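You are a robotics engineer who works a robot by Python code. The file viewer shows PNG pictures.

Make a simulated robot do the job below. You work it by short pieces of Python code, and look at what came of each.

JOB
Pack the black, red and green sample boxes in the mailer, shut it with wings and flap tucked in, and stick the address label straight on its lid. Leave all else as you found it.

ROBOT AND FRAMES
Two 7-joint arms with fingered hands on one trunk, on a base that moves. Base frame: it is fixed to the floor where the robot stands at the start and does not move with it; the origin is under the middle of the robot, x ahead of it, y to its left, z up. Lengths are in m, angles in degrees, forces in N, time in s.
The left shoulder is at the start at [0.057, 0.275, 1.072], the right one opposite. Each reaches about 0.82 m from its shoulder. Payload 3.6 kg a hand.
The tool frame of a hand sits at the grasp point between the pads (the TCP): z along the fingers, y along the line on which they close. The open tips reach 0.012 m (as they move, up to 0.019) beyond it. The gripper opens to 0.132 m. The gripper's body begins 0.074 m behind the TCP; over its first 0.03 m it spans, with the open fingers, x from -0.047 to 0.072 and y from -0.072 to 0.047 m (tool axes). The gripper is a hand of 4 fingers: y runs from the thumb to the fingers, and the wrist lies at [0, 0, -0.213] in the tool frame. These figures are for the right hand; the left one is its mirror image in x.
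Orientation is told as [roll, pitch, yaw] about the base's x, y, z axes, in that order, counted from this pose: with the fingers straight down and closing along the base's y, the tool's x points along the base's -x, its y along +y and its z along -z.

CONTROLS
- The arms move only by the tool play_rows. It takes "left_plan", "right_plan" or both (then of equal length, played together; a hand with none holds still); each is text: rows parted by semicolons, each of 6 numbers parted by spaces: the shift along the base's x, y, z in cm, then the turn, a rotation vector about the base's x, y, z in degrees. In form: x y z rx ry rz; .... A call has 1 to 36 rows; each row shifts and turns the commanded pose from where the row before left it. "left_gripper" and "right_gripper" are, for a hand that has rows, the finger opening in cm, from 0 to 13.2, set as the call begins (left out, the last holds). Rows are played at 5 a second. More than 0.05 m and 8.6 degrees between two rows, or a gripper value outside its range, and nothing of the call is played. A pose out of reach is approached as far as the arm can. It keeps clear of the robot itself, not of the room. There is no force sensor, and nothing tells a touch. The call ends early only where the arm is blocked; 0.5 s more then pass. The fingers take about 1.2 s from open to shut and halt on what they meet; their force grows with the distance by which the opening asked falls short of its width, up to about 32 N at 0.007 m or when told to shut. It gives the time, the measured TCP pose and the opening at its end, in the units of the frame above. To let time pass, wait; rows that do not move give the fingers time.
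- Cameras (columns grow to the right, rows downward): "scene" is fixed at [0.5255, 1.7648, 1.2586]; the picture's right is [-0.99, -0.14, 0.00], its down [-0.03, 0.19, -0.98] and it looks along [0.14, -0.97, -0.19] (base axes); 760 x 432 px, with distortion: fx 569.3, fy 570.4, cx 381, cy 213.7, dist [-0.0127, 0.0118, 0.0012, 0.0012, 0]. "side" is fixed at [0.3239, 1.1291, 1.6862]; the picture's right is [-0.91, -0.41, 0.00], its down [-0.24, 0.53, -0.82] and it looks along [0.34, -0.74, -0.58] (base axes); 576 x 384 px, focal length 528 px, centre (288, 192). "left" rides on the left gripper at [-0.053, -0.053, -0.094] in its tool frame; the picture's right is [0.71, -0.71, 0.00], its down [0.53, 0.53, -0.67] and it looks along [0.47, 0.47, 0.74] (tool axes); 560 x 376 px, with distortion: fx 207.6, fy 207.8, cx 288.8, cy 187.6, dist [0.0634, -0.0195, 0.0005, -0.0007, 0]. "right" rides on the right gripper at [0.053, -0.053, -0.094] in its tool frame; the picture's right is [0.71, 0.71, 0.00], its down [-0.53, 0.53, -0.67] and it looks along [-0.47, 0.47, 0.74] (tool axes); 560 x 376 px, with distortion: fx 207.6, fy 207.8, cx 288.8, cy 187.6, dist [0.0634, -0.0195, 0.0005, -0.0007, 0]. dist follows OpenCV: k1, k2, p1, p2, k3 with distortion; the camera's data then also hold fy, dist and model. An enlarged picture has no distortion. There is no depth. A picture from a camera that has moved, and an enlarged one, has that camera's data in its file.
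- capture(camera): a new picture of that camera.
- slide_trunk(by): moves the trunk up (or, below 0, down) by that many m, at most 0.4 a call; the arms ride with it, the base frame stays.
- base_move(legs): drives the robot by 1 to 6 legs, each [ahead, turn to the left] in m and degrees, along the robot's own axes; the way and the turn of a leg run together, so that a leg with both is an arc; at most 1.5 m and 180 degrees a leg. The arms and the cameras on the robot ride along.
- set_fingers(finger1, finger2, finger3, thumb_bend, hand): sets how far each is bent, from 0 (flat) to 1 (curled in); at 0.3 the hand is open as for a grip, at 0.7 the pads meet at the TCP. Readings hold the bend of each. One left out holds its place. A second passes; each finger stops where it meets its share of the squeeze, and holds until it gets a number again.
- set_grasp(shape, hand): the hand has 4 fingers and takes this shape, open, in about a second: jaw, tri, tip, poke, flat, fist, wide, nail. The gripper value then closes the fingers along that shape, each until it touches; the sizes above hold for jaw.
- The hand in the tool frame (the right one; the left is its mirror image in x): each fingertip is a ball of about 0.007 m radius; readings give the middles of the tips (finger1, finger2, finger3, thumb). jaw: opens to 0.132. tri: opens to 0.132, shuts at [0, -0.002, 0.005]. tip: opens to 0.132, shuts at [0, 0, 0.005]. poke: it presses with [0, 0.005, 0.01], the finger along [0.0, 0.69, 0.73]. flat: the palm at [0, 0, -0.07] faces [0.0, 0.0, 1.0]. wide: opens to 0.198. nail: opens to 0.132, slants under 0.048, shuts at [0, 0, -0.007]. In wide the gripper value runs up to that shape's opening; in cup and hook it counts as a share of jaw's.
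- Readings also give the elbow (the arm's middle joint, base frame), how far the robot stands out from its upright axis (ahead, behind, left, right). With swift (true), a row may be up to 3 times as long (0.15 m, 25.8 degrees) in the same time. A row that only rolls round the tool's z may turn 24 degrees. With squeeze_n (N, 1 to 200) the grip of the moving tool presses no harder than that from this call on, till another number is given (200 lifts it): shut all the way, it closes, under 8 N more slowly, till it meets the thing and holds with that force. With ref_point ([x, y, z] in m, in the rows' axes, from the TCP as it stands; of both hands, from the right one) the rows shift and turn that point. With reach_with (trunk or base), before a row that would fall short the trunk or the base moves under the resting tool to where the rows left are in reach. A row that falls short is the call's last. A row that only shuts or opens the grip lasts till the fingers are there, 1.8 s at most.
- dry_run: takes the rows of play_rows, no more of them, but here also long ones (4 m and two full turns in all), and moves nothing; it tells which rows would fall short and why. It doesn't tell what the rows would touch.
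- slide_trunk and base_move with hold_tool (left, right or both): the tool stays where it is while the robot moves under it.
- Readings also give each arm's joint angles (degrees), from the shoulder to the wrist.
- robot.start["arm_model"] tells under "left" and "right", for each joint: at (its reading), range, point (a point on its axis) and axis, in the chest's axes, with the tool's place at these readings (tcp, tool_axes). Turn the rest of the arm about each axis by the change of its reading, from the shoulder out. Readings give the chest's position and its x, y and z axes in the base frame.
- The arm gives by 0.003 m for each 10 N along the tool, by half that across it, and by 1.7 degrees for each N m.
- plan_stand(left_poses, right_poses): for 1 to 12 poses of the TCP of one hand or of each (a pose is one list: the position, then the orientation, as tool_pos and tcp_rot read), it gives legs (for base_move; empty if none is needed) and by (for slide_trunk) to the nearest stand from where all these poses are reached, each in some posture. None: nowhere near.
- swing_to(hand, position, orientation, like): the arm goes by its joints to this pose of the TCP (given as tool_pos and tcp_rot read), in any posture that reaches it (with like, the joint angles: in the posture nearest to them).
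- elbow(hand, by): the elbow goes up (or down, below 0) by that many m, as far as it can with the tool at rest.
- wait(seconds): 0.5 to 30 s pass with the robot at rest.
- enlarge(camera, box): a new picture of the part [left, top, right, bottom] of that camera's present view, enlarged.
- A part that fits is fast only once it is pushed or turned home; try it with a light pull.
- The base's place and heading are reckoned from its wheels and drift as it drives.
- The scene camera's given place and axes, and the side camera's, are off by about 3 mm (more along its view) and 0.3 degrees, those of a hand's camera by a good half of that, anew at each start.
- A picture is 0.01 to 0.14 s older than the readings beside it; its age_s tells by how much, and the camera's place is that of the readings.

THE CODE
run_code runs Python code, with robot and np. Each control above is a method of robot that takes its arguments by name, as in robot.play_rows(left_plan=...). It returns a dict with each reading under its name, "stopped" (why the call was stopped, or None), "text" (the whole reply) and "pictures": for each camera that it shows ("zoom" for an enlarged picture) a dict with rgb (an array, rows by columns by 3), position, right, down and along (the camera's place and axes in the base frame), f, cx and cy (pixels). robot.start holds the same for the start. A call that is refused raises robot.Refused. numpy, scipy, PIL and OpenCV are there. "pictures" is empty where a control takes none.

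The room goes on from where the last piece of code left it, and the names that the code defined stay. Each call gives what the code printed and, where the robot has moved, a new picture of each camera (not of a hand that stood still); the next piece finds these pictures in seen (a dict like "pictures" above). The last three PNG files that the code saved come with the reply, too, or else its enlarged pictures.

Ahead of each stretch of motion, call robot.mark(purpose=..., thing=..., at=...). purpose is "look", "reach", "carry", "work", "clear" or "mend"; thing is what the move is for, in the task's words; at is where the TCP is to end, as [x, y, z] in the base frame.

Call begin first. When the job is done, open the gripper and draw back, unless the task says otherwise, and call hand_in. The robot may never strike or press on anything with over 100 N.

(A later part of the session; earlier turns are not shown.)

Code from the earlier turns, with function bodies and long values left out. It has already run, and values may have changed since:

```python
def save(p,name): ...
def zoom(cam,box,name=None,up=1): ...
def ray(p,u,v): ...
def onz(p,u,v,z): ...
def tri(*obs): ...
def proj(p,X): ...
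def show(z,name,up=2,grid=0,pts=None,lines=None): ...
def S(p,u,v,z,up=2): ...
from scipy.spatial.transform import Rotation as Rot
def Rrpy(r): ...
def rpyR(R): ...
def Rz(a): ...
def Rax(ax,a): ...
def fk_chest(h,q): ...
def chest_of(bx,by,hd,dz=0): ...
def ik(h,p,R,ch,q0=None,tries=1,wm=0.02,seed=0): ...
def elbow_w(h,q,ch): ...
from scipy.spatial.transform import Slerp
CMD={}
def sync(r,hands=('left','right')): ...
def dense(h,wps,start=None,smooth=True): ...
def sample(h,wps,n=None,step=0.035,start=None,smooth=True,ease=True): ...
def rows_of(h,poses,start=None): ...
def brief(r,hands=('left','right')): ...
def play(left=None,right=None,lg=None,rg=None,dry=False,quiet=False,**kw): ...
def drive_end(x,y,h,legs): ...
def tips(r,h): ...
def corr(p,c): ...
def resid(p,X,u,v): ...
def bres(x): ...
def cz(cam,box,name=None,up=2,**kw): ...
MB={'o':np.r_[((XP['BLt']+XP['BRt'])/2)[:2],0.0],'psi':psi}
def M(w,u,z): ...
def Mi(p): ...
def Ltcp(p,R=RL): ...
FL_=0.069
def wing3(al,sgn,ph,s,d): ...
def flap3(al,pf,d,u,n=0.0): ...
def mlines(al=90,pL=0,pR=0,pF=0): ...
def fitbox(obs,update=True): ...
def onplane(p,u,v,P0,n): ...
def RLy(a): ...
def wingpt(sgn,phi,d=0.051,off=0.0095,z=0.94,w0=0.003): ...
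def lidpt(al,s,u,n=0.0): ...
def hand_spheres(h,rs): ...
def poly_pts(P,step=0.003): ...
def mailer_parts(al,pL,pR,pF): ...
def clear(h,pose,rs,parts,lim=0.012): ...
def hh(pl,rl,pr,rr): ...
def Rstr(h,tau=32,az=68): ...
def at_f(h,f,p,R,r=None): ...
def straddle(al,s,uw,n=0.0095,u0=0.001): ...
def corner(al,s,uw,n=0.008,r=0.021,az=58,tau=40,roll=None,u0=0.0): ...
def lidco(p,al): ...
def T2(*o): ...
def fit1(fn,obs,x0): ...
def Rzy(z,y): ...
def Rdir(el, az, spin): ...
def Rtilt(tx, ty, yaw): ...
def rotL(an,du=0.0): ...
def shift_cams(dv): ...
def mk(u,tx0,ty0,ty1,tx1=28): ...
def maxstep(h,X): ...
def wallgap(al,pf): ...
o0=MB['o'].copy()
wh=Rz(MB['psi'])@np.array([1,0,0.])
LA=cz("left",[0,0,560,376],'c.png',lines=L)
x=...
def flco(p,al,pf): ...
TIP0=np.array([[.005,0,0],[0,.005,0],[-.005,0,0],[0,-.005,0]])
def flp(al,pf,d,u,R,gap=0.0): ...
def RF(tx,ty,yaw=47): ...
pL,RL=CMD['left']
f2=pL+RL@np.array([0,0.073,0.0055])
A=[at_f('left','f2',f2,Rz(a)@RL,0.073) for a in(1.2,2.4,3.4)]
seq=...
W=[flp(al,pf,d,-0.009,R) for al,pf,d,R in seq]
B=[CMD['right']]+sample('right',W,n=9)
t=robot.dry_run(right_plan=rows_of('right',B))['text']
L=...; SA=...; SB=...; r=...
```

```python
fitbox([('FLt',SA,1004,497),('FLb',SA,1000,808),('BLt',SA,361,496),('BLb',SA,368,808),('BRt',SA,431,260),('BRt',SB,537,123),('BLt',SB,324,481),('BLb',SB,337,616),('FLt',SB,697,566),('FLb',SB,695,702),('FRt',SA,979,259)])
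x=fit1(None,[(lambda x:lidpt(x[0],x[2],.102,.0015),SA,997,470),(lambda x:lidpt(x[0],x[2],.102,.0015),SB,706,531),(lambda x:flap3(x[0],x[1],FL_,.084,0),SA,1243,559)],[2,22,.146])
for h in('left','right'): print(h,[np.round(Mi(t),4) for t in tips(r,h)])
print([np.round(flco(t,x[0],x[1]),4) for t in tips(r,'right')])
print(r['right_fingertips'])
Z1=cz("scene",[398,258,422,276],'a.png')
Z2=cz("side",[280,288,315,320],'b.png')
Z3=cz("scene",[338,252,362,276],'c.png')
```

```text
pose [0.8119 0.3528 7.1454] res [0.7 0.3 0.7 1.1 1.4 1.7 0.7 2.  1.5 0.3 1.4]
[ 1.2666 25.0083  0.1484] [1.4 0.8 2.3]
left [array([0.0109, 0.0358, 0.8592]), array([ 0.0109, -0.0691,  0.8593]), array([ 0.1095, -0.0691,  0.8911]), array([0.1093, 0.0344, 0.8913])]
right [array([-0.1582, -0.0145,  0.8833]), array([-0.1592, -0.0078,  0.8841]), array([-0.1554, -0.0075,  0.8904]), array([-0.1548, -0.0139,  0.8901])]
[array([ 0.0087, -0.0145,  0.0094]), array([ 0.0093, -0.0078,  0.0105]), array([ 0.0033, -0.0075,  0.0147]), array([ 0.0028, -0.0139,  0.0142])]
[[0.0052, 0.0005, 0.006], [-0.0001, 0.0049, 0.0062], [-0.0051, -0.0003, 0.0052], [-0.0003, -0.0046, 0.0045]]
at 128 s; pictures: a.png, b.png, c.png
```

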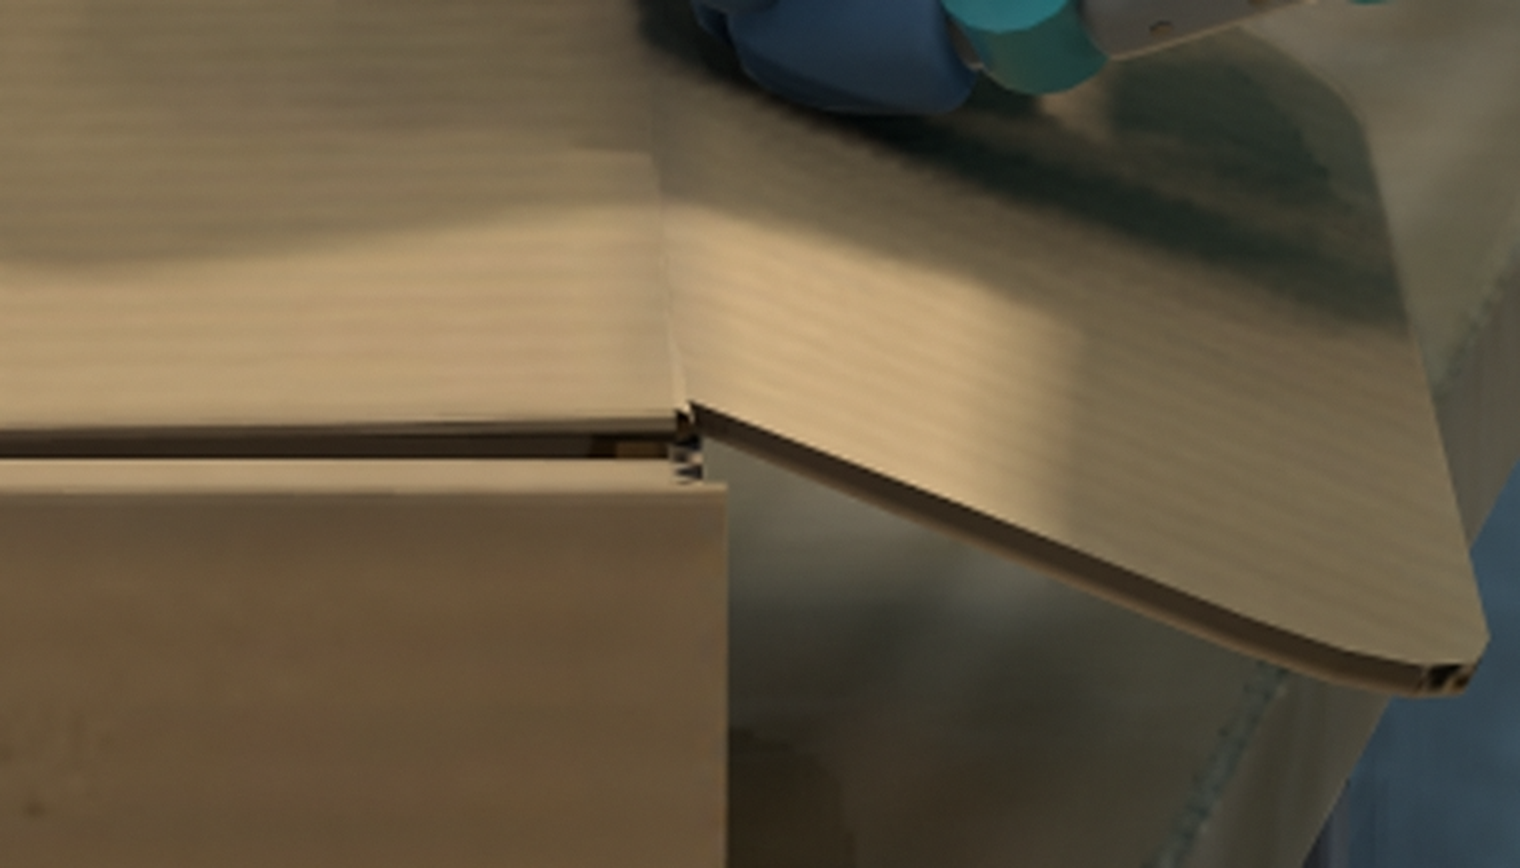

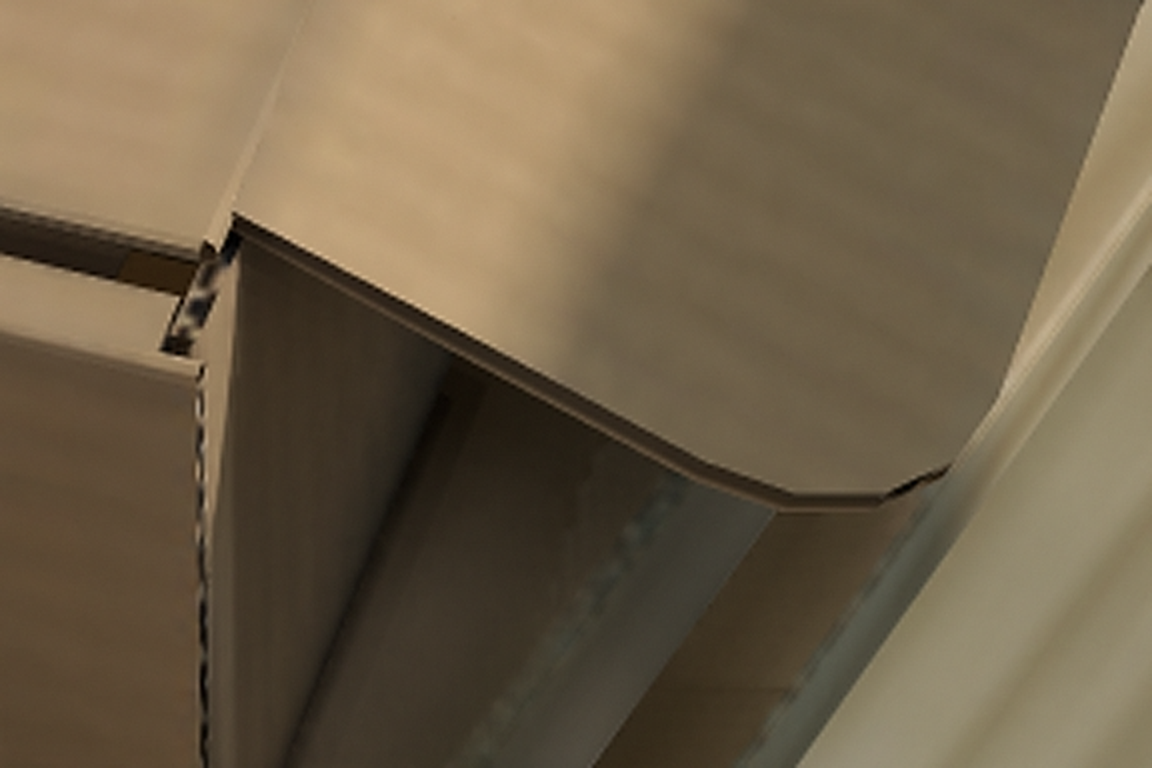

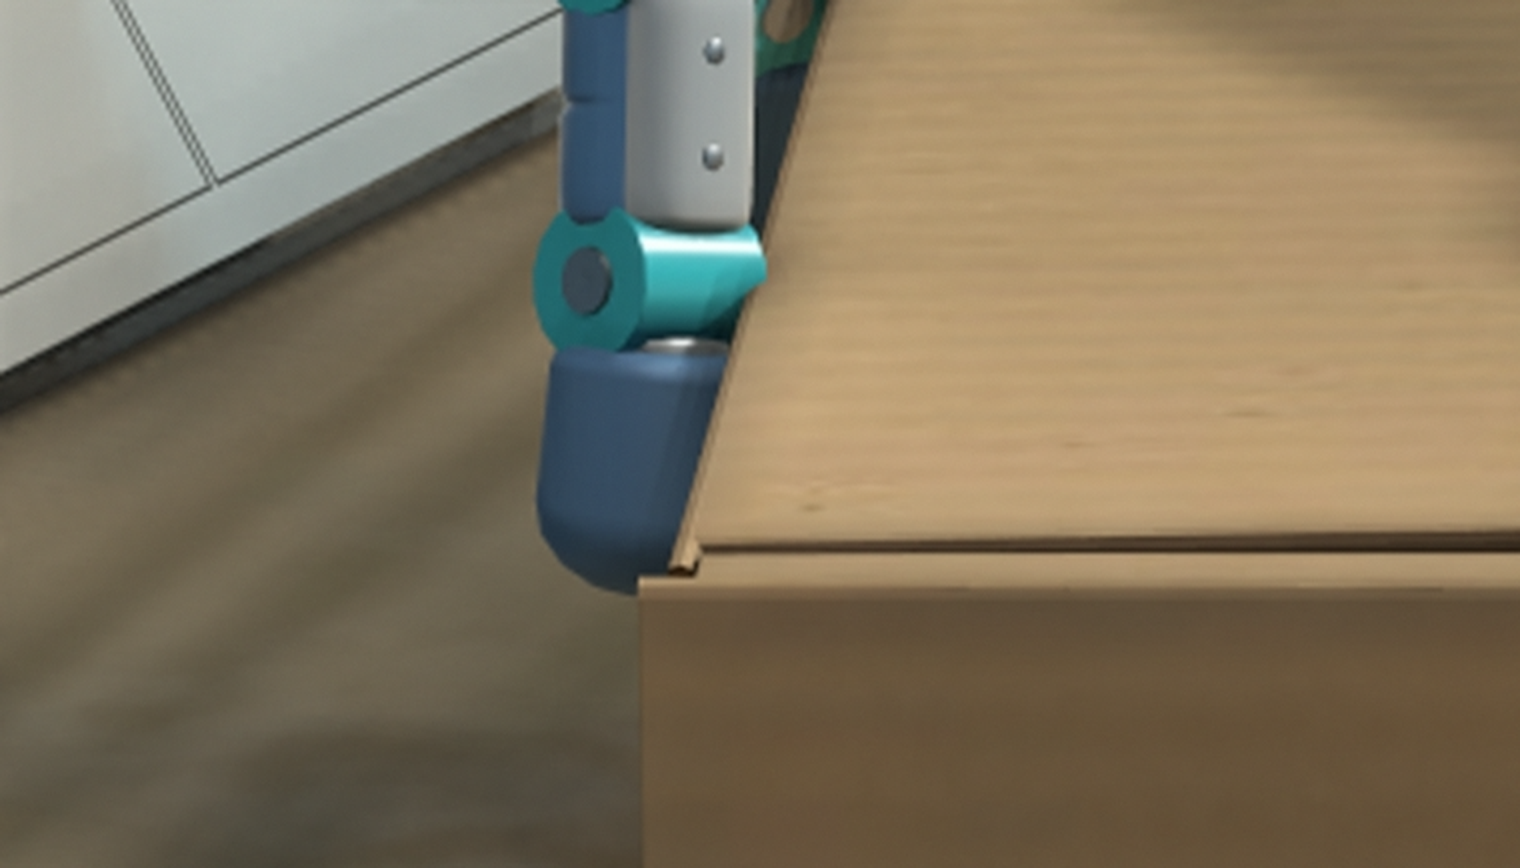

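```python
LL=0.147
R=CMD['right'][1]
seq=[(1.3,26,.026),(1.3,34,.039),(1.5,50,.044),(2.2,68,.044),(3.5,79,.044),(5,85,.043)]
W=[flp(al,pf,d,-0.011,R) for al,pf,d in seq]
for (al,pf,d),P in zip(seq,W): print(al,pf,round(wallgap(al,pf)*1000,1),np.round(P[0],4),clear('right',P,0.005,mailer_parts(al,90,90,pf),0.008))
B=sample('right',W,n=10)
t=robot.dry_run(right_plan=rows_of('right',B))['text']; print(t.split('\n')[0])
if t.startswith('every row'):
    robot.mark(purpose="mend",thing="mailer flap",at=[float(x) for x in np.round(B[-1][0],3)])
    r=play(right=B)
    L=mlines(5,90,90,85)
    SA=cz("scene",[335,220,435,305],'a.png')
    Z1=cz("scene",[390,245,430,305],'b.png',lines=L)
    RA=cz("right",[100,0,460,240],'c.png')
    for h in('left','right'): print(h,[np.round(Mi(t),4) for t in tips(r,h)])
```

```text
1.3 26 0.9 [0.6351 0.3184 0.8817] {'f1link-flap': 1.6, 'f1tip-flap': 0.4, 'f2link-flap': 3.5, 'f2tip-flap': 1.4, 'f3tip-flap': 4.6, 'thlink-flap': 7.3, 'thtip-flap': 3.5}
1.3 34 0.5 [0.6247 0.3171 0.8704] {'f1link-flap': 2.0, 'f1tip-flap': 0.4, 'f2link-flap': 4.3, 'f2tip-flap': 1.6, 'f3tip-flap': 3.8, 'thlink-flap': 6.2, 'thtip-flap': 2.6}
1.5 50 -0.1 [0.6266 0.3174 0.8564] {'f1link-flap': 2.9, 'f1tip-flap': 0.3, 'f2link-flap': 5.6, 'f2tip-flap': 1.8, 'f3link-flap': 6.2, 'f3tip-flap': 2.2, 'thlink-flap': 3.6, 'thtip-flap': 0.7}
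2.2 68 -0.7 [0.6353 0.3184 0.8486] {'f1link-flap': 5.3, 'f1tip-flap': 2.1, 'f2tip-flap': 3.6, 'f3link-flap': 5.1, 'f3tip-flap': 2.0, 'thlink-flap': 2.2, 'thtip-flap': 0.3}
3.5 79 -1.0 [0.6412 0.3192 0.8478] {'f1link-flap': 6.7, 'f1tip-flap': 3.2, 'f2tip-flap': 4.8, 'f3link-flap': 4.4, 'f3tip-flap': 2.0, 'thlink-flap': 1.5, 'thtip-flap': 0.3}
5 85 -1.3 [0.6446 0.3196 0.851 ] {'f1link-flap': 7.3, 'f1tip-flap': 3.7, 'f2tip-flap': 5.3, 'f3link-flap': 4.1, 'f3tip-flap': 1.9, 'thlink-flap': 1.3, 'thtip-flap': 0.3, 'thlink-front': 6.7, 'thtip-front': 6.6}
every row is in reach
stopped: None t 130.3 base [0.2204, 0.1316, -0.1] chest [0.2345, 0.1333, 1.0475]
  right [0.6337, 0.3199, 0.8506] [-39.0, -36.6, 77.0] gap 0.0 q [99.9, 0.3, -86.9, 93.1, -143.4, 80.1, 150.8] elb [0.563, -0.0149, 1.0599] err mm [-10.9   0.3  -0.4]
left [array([0.017 , 0.0322, 0.8616]), array([ 0.0156, -0.0667,  0.8609]), array([ 0.1117, -0.068 ,  0.8939]), array([0.1115, 0.0355, 0.8942])]
right [array([-0.1788, -0.0127,  0.8445]), array([-0.1792, -0.0061,  0.8443]), array([-0.1754, -0.0057,  0.8505]), array([-0.1747, -0.0122,  0.8503])]
at 130 s; pictures: scene, right, side, a.png, b.png, c.png
```

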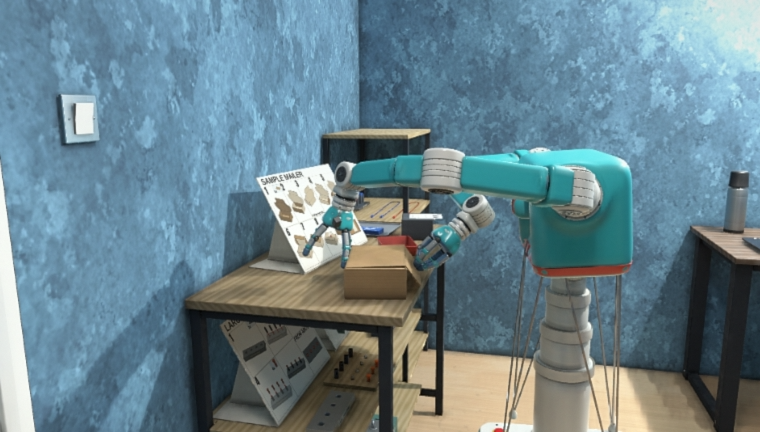

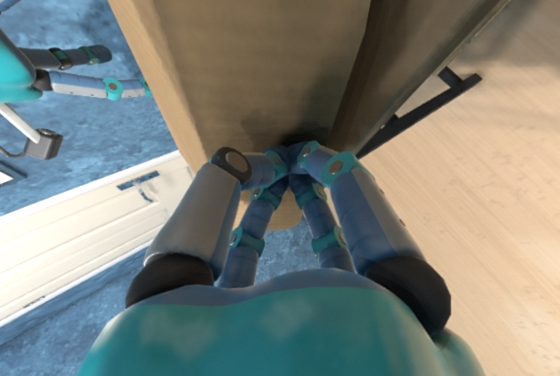

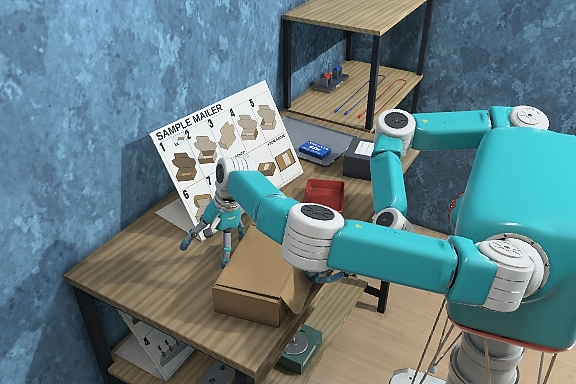

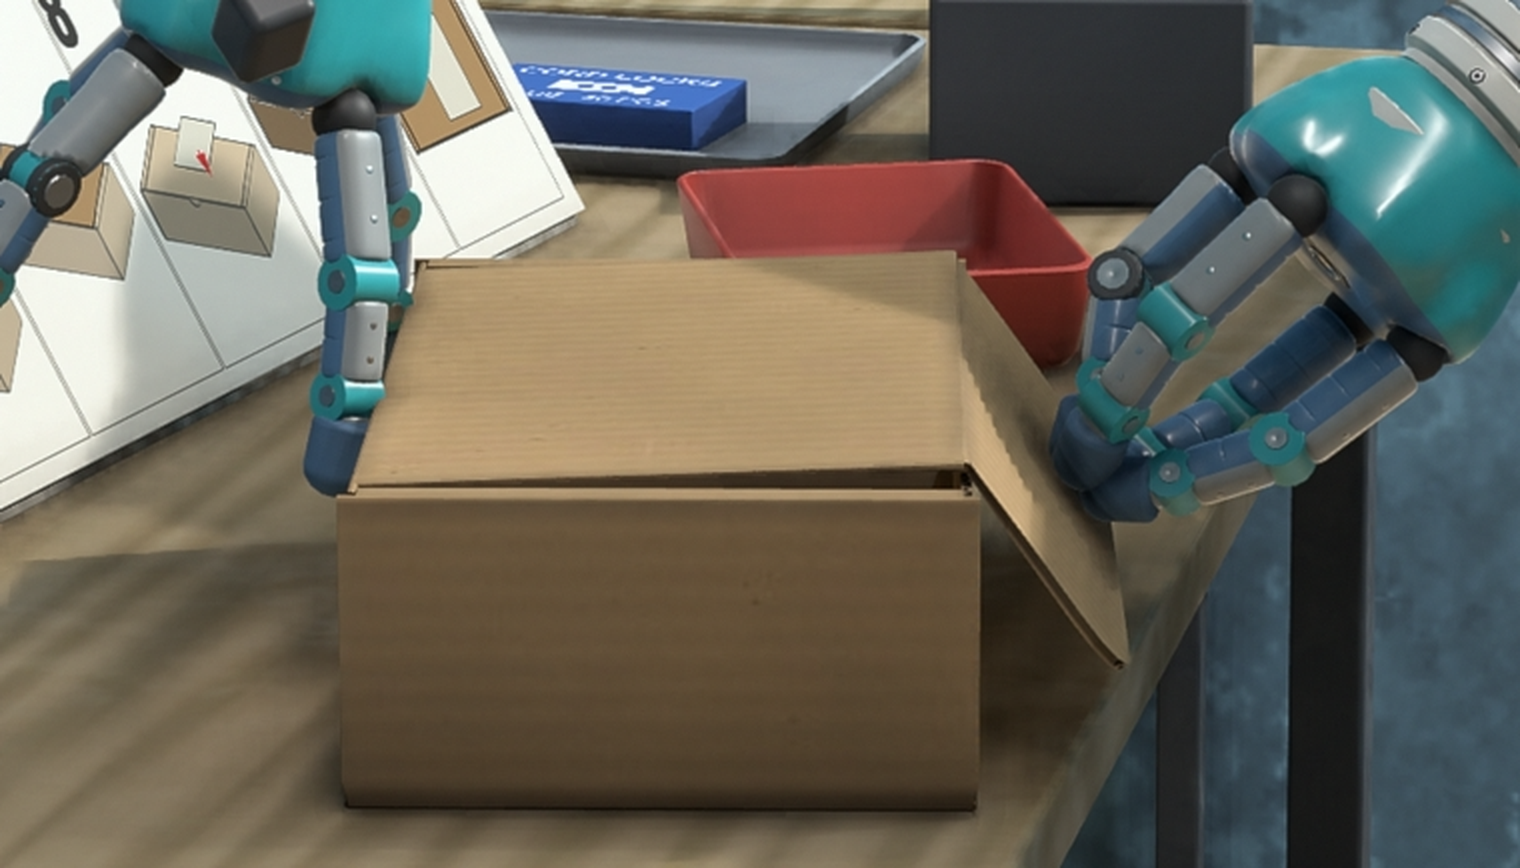

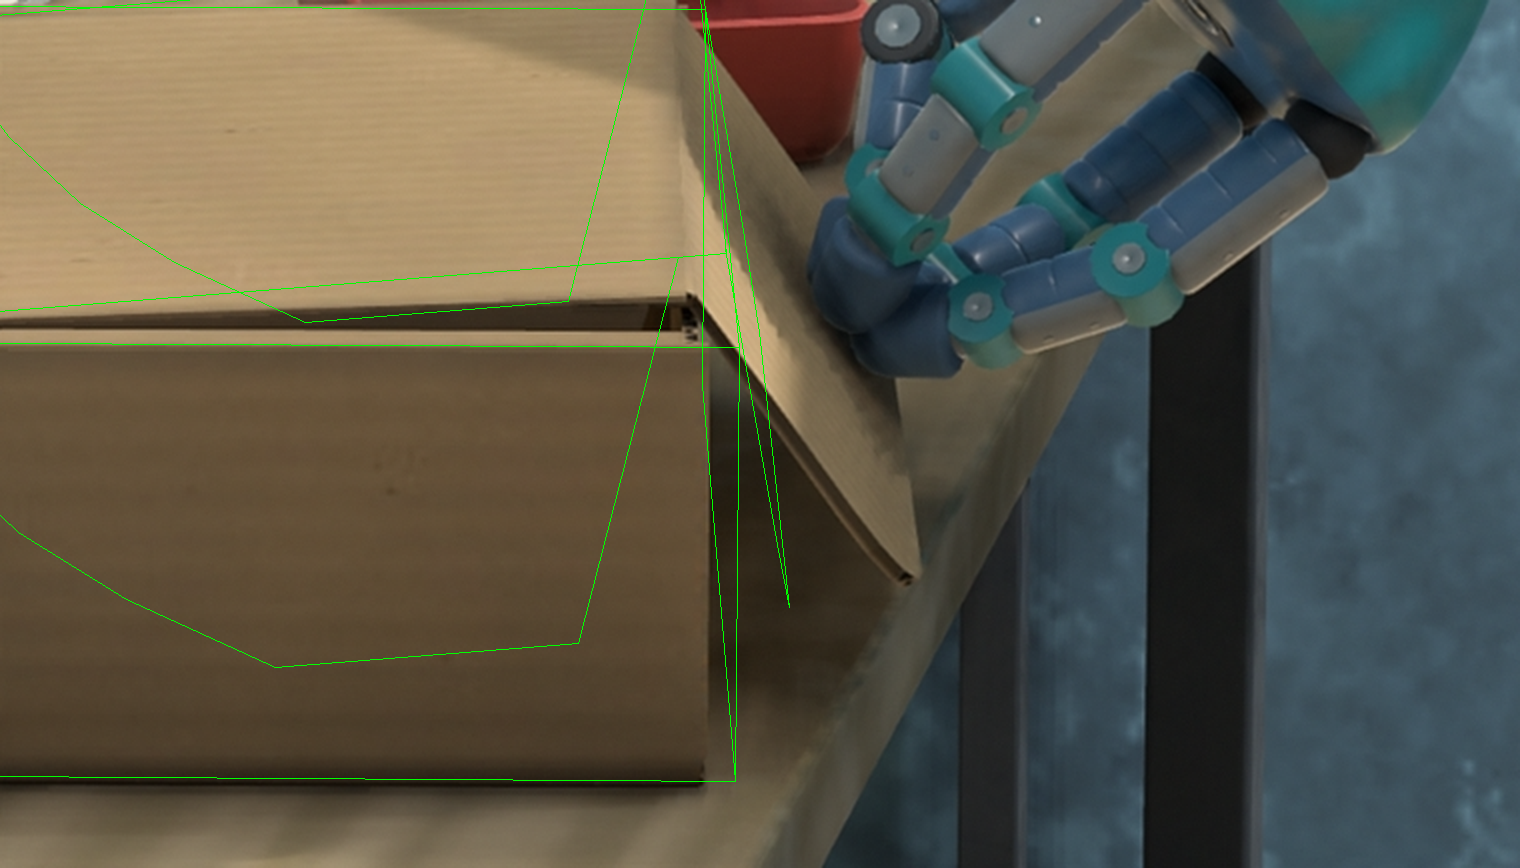

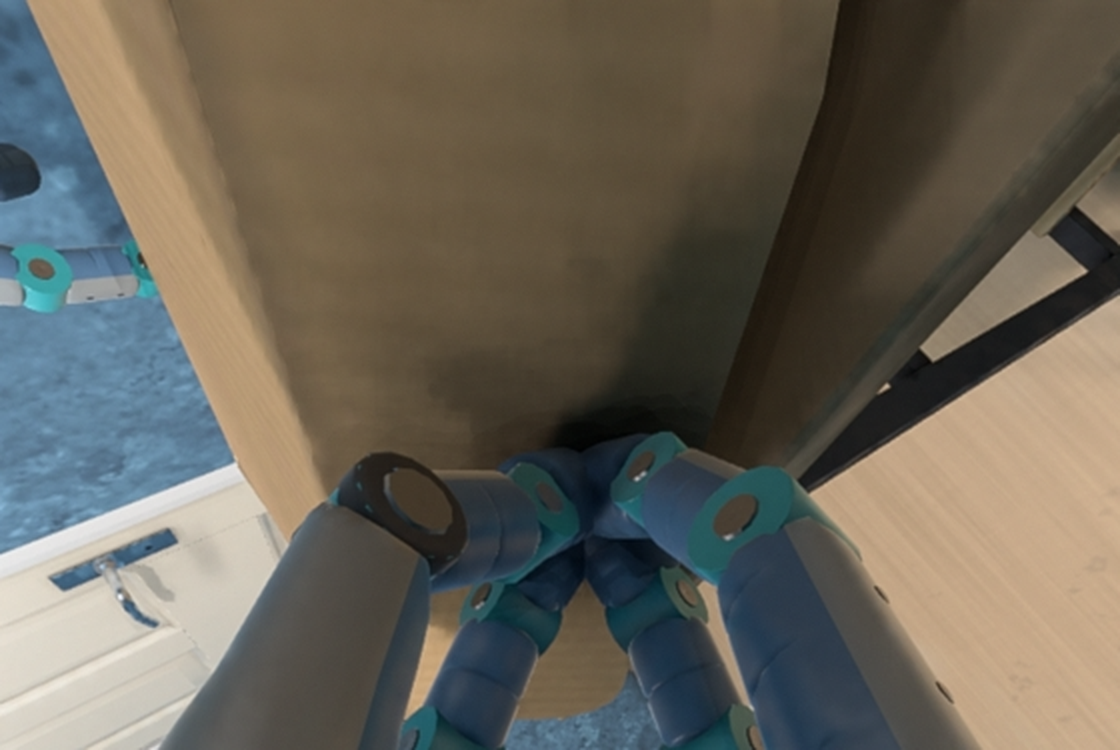

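```python
print(r['text'])
print(CMD['left'][0],rpyR(CMD['left'][1]) if callable(rpyR) else '',CMD['right'][0],rpyR(CMD['right'][1]))
Z2=cz("side",[275,283,315,323],'b.png')
Z1=cz("scene",[393,255,417,279],'a.png')
LA=cz("left",[0,0,560,376],'c.png')
```

```text
clock: 130.3
left_tool_pos: [0.8748, 0.344, 0.8826]
left_tcp_rot: [-13.2, 12.5, 140.7]
left_finger_gap: 0.1308
left_shape: jaw
left_bend: [0.32, 0.31, 0.3, 0.31]
left_fingertips: [[-0.0689, -0.0001, 0.0064], [0.0, 0.071, 0.0062], [0.0727, 0.0, 0.0047], [-0.0006, -0.0731, 0.0048]]
left_joint angles: [98.7, 42.4, -90.6, 64.4, -88.1, 69.9, 95.6]
left_elbow: [0.5698, 0.4967, 1.1206]
right_tool_pos: [0.6337, 0.3199, 0.8506]
right_tcp_rot: [-39.0, -36.6, 77.0]
right_finger_gap: 0.0
right_shape: jaw
right_bend: [0.71, 0.71, 0.71, 0.72]
right_fingertips: [[0.0047, 0.0004, 0.0049], [-0.0001, 0.0049, 0.0062], [-0.0051, -0.0003, 0.0052], [-0.0003, -0.0046, 0.0045]]
right_joint angles: [99.9, 0.3, -86.9, 93.1, -143.4, 80.1, 150.8]
right_elbow: [0.563, -0.0149, 1.0599]
right joints allow a turn about the tool's z of: [40.0, 0.0]
trunk travel left (down, up): [-0.325, 0.351]
robot x, y, heading: [0.2204, 0.1316, -0.1]
stands out: [0.725, 0.256, 0.44, 0.357]
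chest position: [0.2345, 0.1333, 1.0475]
chest axes: [[0.9969, 0.0021, -0.078], [-0.0021, 1.0, 0.0003], [0.078, -0.0002, 0.9969]]
[0.8733 0.3443 0.881 ] [-12.9393  12.6214 141.083 ] [0.6446 0.3196 0.851 ] [-39.1264 -36.6793  76.5366]
at 130 s; pictures: b.png, a.png, c.png
```

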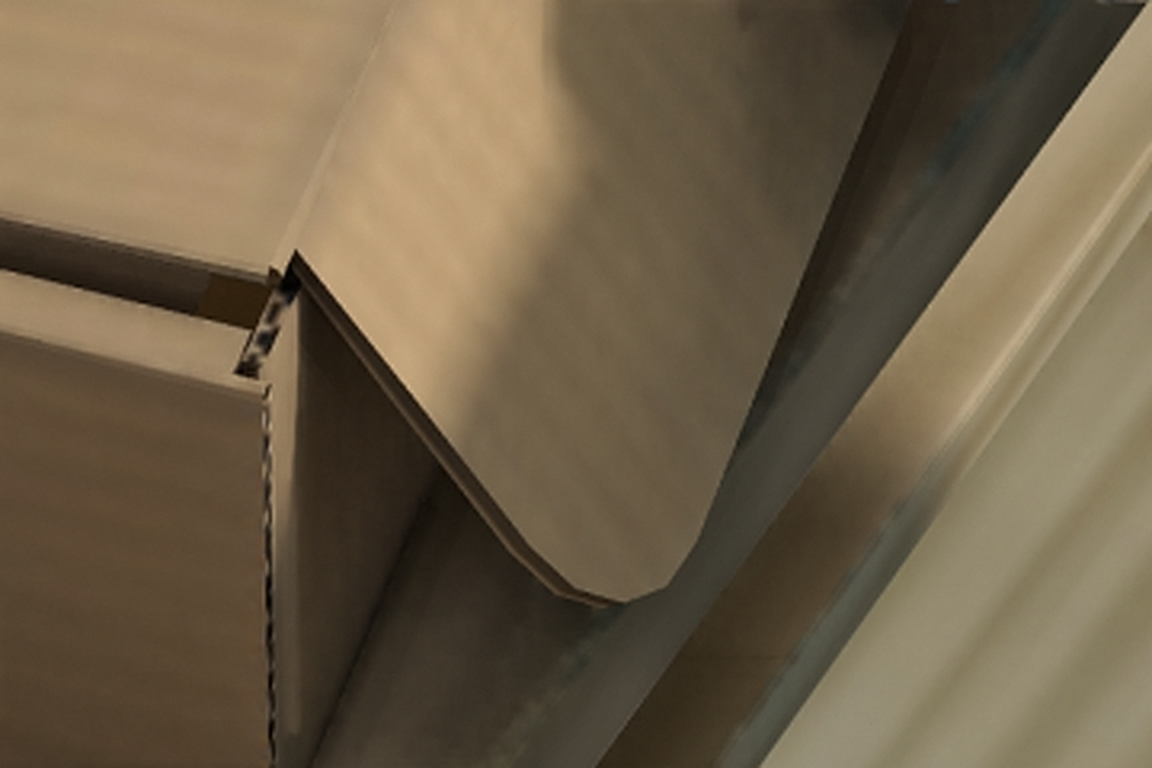

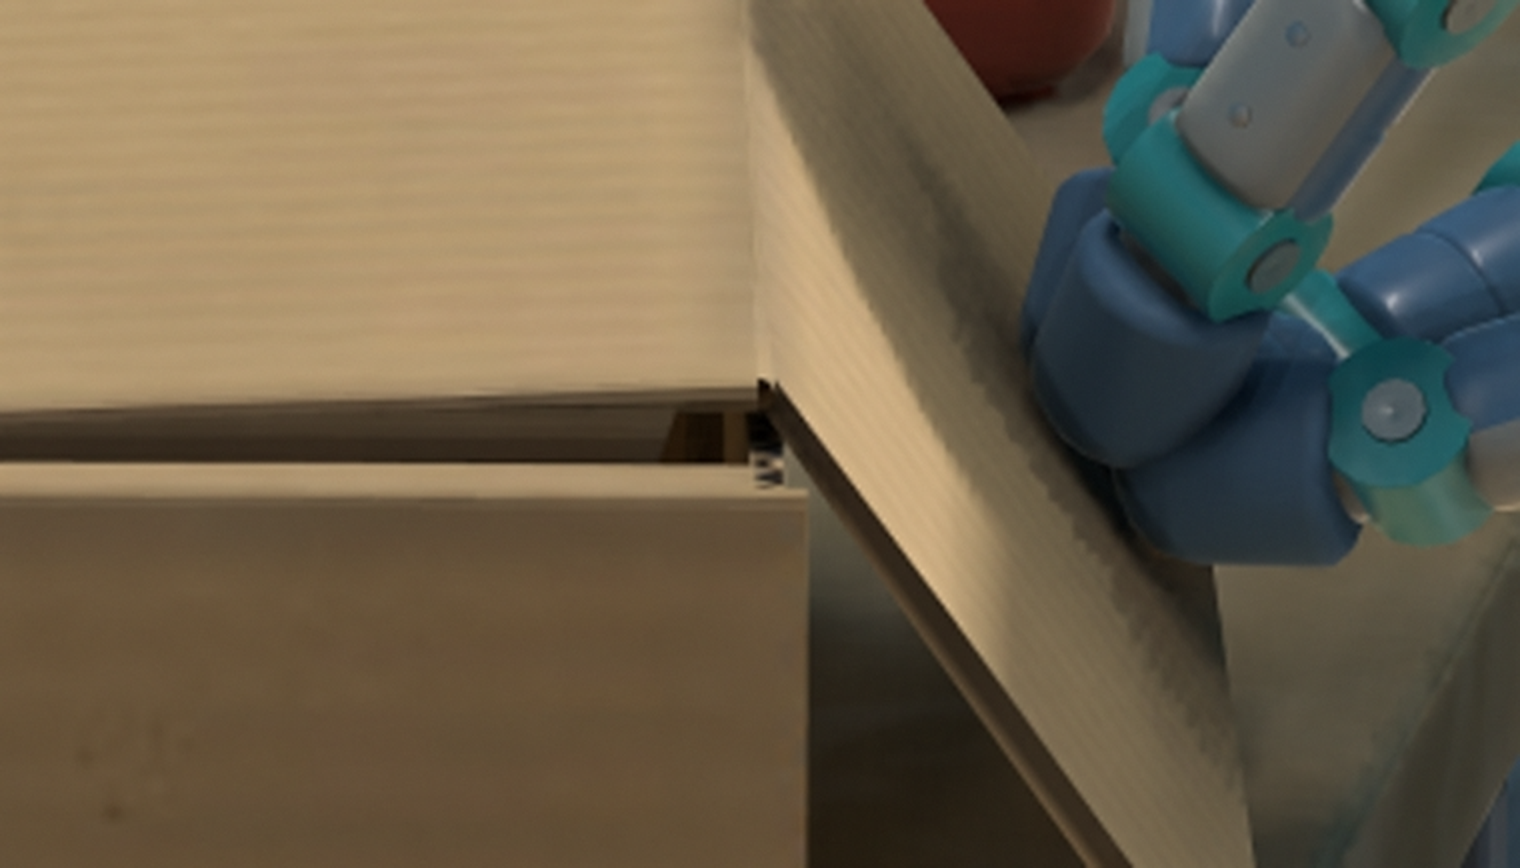

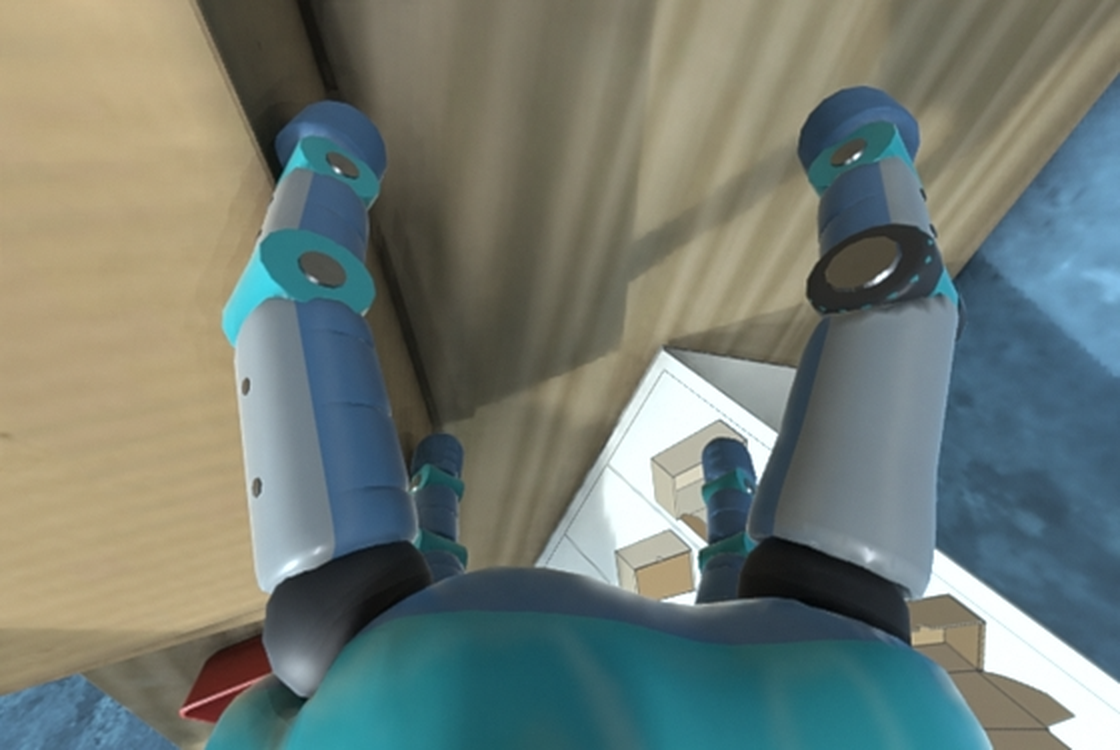

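```python
for pl in["0 0 0 0 0 0","0 0 1 0 0 0","1 0 1 0 0 0","1 0 4 0 0 0","2.5 0 6 0 0 0","0 -2 0 0 0 0","0 0 0 0 0 8","2 0 0 0 0 0","4 0 0 0 0 0", "0 3 0 0 0 0"]:
    t=robot.dry_run(right_plan=pl)['text']; print(pl,'|',t.replace('\n',' | ')[:420])
ch=(np.array(r['chest axes']).T,np.array(r['chest position']))
pp,RR,pts,ax=fk_chest('right',r['right_joint angles']); print(ch[0]@pp+ch[1])
q,e,mg=ik('right',*CMD['right'],ch,r['right_joint angles'],wm=0); print(np.round(q,1),e)
```

```text
0 0 0 0 0 0 | every row is in reach | right fingertips at the last pose, as now bent (base frame): [[0.647, 0.316, 0.844], [0.646, 0.323, 0.844], [0.649, 0.324, 0.85], [0.65, 0.318, 0.85]]
0 0 1 0 0 0 | every row is in reach | right fingertips at the last pose, as now bent (base frame): [[0.647, 0.316, 0.854], [0.646, 0.323, 0.854], [0.649, 0.324, 0.86], [0.65, 0.318, 0.86]]
1 0 1 0 0 0 | every row is in reach | right fingertips at the last pose, as now bent (base frame): [[0.657, 0.316, 0.854], [0.656, 0.323, 0.854], [0.659, 0.324, 0.86], [0.66, 0.318, 0.86]]
1 0 4 0 0 0 | every row is in reach | right fingertips at the last pose, as now bent (base frame): [[0.657, 0.316, 0.884], [0.656, 0.323, 0.884], [0.659, 0.324, 0.89], [0.66, 0.318, 0.89]]
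2.5 0 6 0 0 0 | every row is in reach | right fingertips at the last pose, as now bent (base frame): [[0.672, 0.316, 0.904], [0.671, 0.323, 0.904], [0.674, 0.324, 0.91], [0.675, 0.318, 0.91]]
0 -2 0 0 0 0 | every row is in reach | right fingertips at the last pose, as now bent (base frame): [[0.647, 0.296, 0.844], [0.646, 0.303, 0.844], [0.649, 0.304, 0.85], [0.65, 0.298, 0.85]]
0 0 0 0 0 8 | every row is in reach | right fingertips at the last pose, as now bent (base frame): [[0.648, 0.317, 0.844], [0.645, 0.323, 0.844], [0.648, 0.325, 0.85], [0.65, 0.319, 0.85]]
2 0 0 0 0 0 | every row is in reach | right fingertips at the last pose, as now bent (base frame): [[0.667, 0.316, 0.844], [0.666, 0.323, 0.844], [0.669, 0.324, 0.85], [0.67, 0.318, 0.85]]
4 0 0 0 0 0 | every row is in reach | right fingertips at the last pose, as now bent (base frame): [[0.687, 0.316, 0.844], [0.686, 0.323, 0.844], [0.689, 0.324, 0.85], [0.69, 0.318, 0.85]]
0 3 0 0 0 0 | right hand would fall short: row 1 (row 1: the arm would meet the robot's body; short by 0.026 m and 0.0 degrees; the last pose is in reach with the trunk moved by -0.25 m; with reach_with the robot looks for a place from which the rows are in reach) | right fingertips at the last pose, as now bent (base frame): [[0.647, 0.346, 0.844], [0.646, 0.353, 0.844], [0.649, 0.354, 0.85], [0.65, 0.348, 0.85]]
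[0.6347 0.3212 0.8539]
[  99.     0.6  -86.9   91.8 -144.1   79.4  149.9] 3.998638433893878e-14
at 130 s; pictures: scene, side
```

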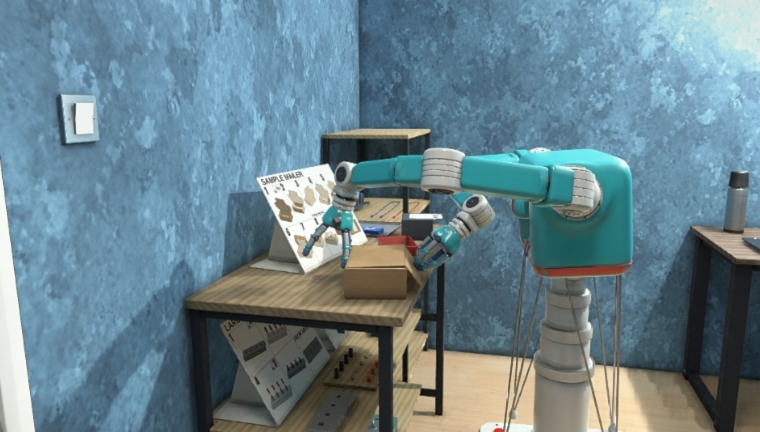

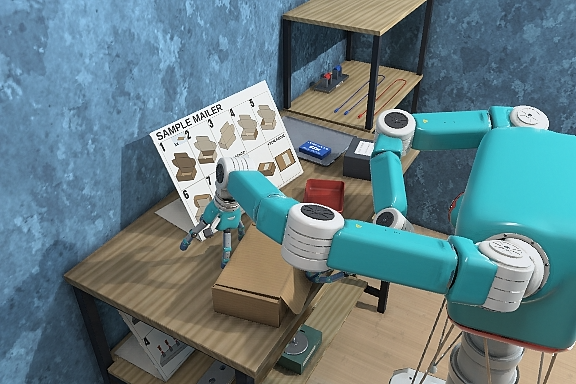

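```python
p,R=CMD['right']
B=[(p+[0,-0.001,dz],R) for dz in(0.004,0.008,0.012)]
robot.mark(purpose="work",thing="mailer flap",at=[float(x) for x in np.round(B[-1][0],3)])
r=play(right=B)
SA=cz("scene",[335,220,435,305],'a.png')
Z1=cz("scene",[390,245,430,305],'b.png')
for h in('left','right'): print(h,[np.round(Mi(t),4) for t in tips(r,h)])
print(r['left_tool_pos'],r['left_fingertips'])
```

```text
stopped: None t 131.4 base [0.2205, 0.1316, -0.1] chest [0.2358, 0.1322, 1.0465]
  right [0.64, 0.319, 0.8616] [-38.9, -36.6, 76.7] gap 0.0 q [100.6, 1.1, -85.7, 93.4, -142.4, 80.4, 149.8] elb [0.5605, -0.0146, 1.0683] err mm [-4.6  0.4 -1.4]
left [array([0.0134, 0.0363, 0.8595]), array([ 0.0156, -0.0665,  0.8588]), array([ 0.1121, -0.0676,  0.8926]), array([0.1121, 0.0359, 0.8926])]
right [array([-0.1712, -0.015 ,  0.855 ]), array([-0.173 , -0.0077,  0.8553]), array([-0.1693, -0.0074,  0.8615]), array([-0.1686, -0.0139,  0.8613])]
[0.8753, 0.3445, 0.8811] [[-0.0744, 0.0003, 0.0054], [-0.0003, 0.0716, 0.0067], [0.0727, 0.0, 0.0047], [-0.0006, -0.0731, 0.0048]]
at 131 s; pictures: scene, right, side, a.png, b.png
```

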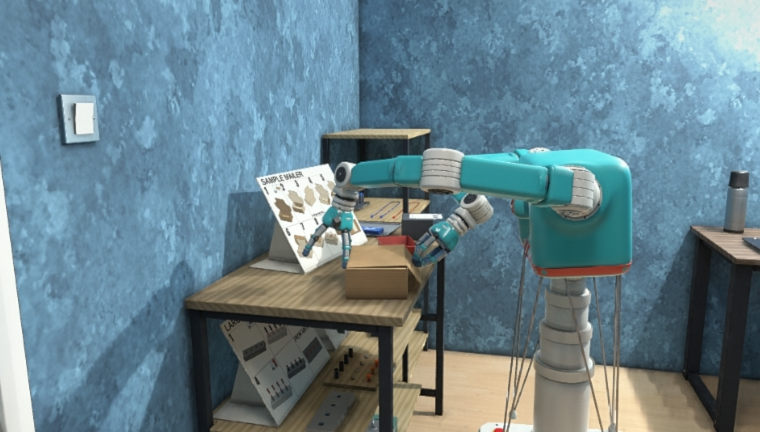

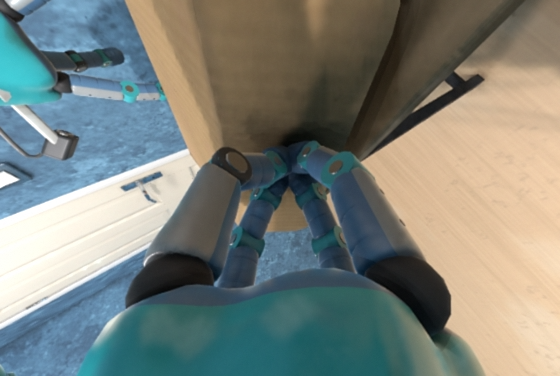

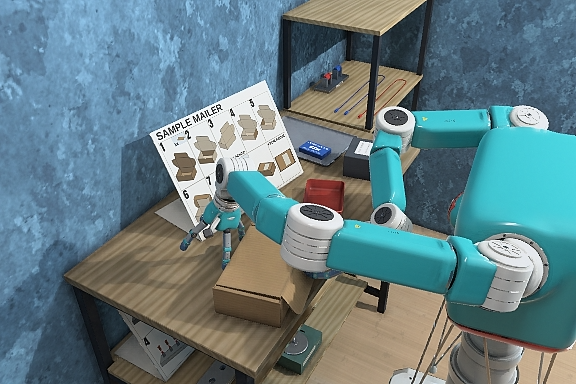

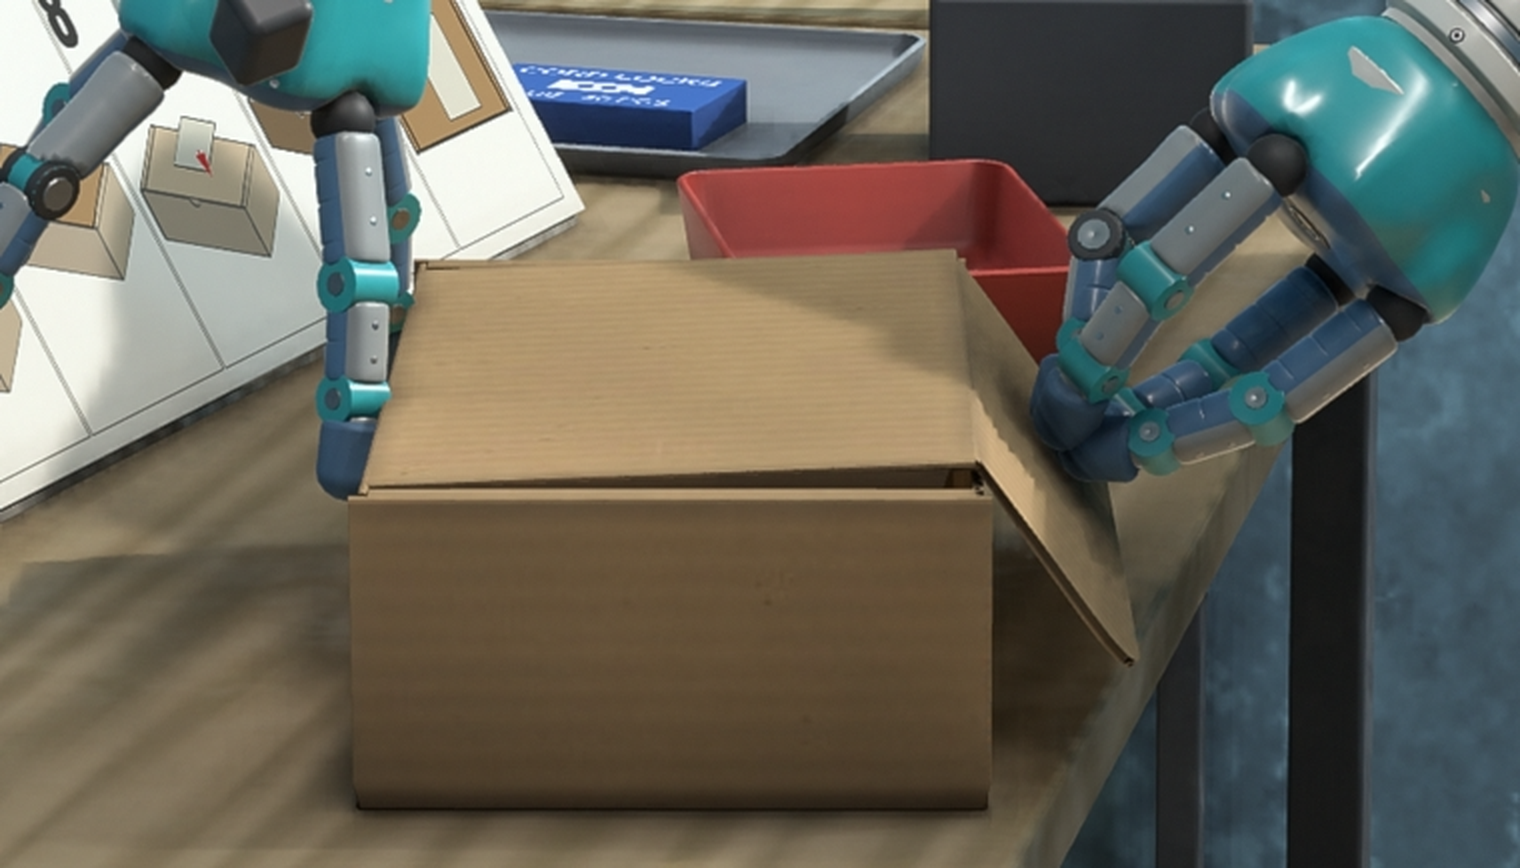

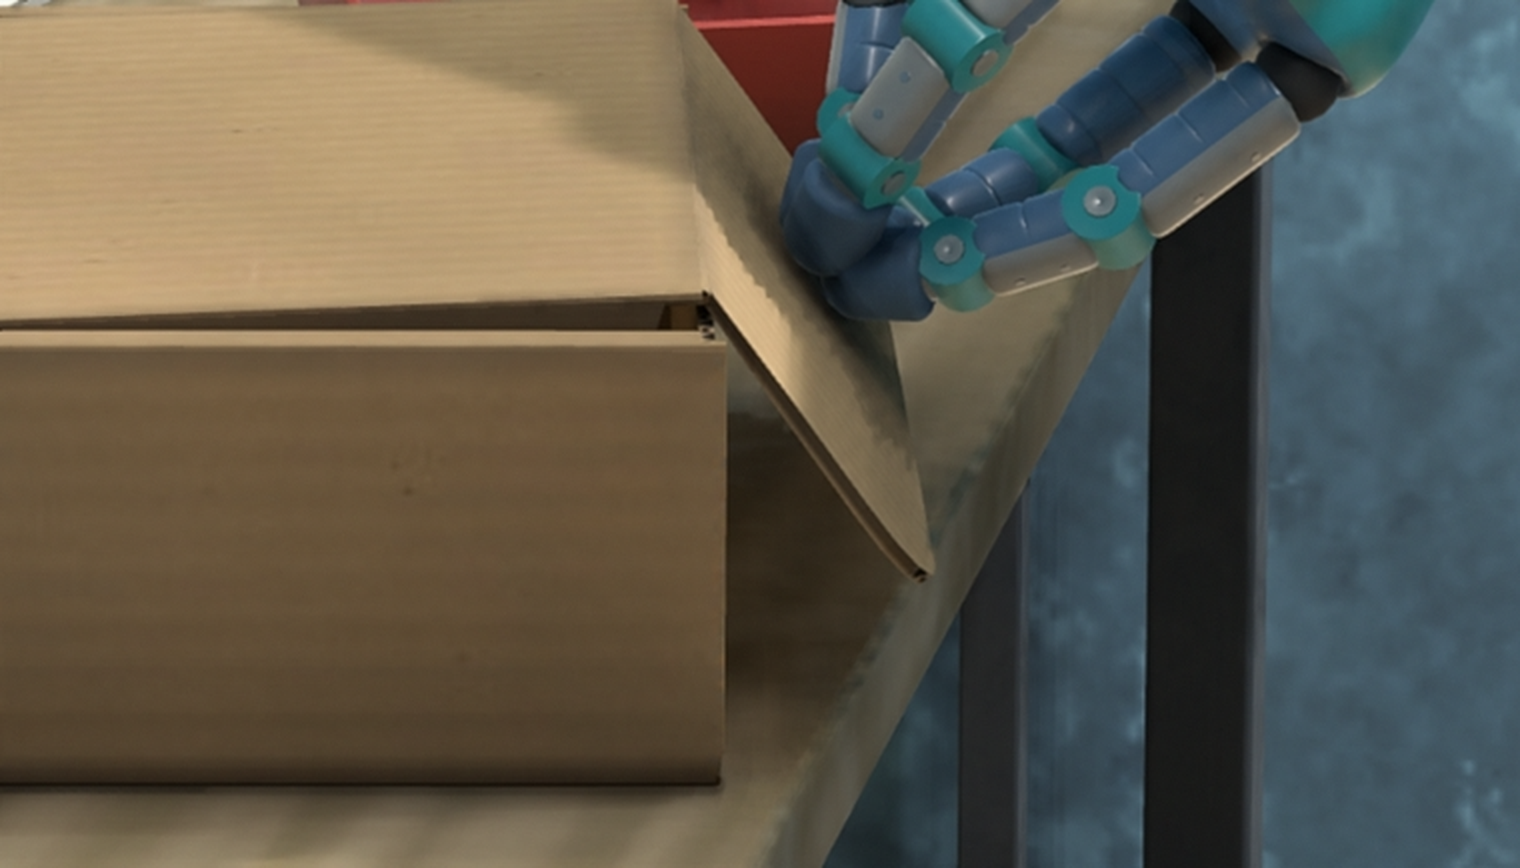

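```python
fitbox([('FLt',SA,991,497),('FLb',SA,987,808),('BLt',SA,349,496),('BLb',SA,357,807),('BRt',SA,415,261),('FRt',SA,964,259)])
R=CMD['right'][1]; z=R[:,2]; el=np.degrees(np.arcsin(-z[2])); az=np.degrees(np.arctan2(z[1],z[0])); D=Rdir(el,az,0).T@R
print(el,az,np.degrees(np.arctan2(D[1,0],D[0,0])))
MB['o']=MB['o']-0.002*np.array([1,0.12,0])
for az2,el2 in((30,40),(35,38),(38,34)):
    R1=Rdir(el2+3,az2,45); R2=Rdir(el2,az2,45)
    seq=[(2,45,.042,-0.014,Slerp([0,1],Rot.from_matrix([R,R1]))(0.3).as_matrix()),(2,26,.050,-0.02,Slerp([0,1],Rot.from_matrix([R,R1]))(0.7).as_matrix()),(12,24,.054,-0.025,R1),(34,23,.056,-0.025,R2)]
    W=[flp(al,pf,d,u,Rr) for al,pf,d,u,Rr in seq]
    B=sample('right',W,n=12)
    t=robot.dry_run(right_plan=rows_of('right',B))['text']; print(az2,el2,t.split('\n')[0][:300],np.round(W[-1][0],3),clear('right',W[-1],0.005,mailer_parts(34,90,90,23),0.004))
    q=r['right_joint angles']
    for P in W: q,e,mg=ik('right',P[0],P[1],ch,q,wm=0.0); print('  ',np.round(q))
```

```text
pose [0.8154 0.353  7.3797] res [0.6 0.6 0.5 0.9 1.  1.1]
38.47325702359637 22.827597092723465 49.72759709272345
30 40 every row is in reach [0.64  0.303 0.984] {'f1link-flap': -1.4, 'f1tip-flap': 0.8, 'f2link-flap': -1.7, 'f2tip-flap': 0.4}
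   [ 100.    3.  -85.   97. -142.   81.  148.]
   [ 100.    5.  -83.  101. -140.   81.  143.]
   [ 100.    8.  -77.  103. -136.   83.  135.]
   [ 102.   10.  -67.  100. -133.   86.  127.]
35 38 every row is in reach [0.64  0.303 0.984] {'f1link-flap': -1.7, 'f1tip-flap': 1.0, 'f2link-flap': -1.9, 'f2tip-flap': 0.3}
   [  99.    3.  -86.   98. -143.   80.  147.]
   [  99.    7.  -84.  103. -142.   78.  142.]
   [  99.   11.  -78.  106. -139.   79.  133.]
   [ 101.   13.  -68.  103. -135.   81.  124.]
38 34 every row is in reach [0.64  0.303 0.984] {'f1link-flap': -3.2, 'f1tip-flap': 1.0, 'f2link-flap': -2.5, 'f2tip-flap': 0.3}
   [  99.    4.  -86.   99. -146.   80.  147.]
   [  98.    8.  -84.  105. -147.   78.  142.]
   [  98.   12.  -79.  109. -144.   76.  133.]
   [ 100.   15.  -70.  106. -140.   78.  125.]
at 131 s; pictures: scene, side
```

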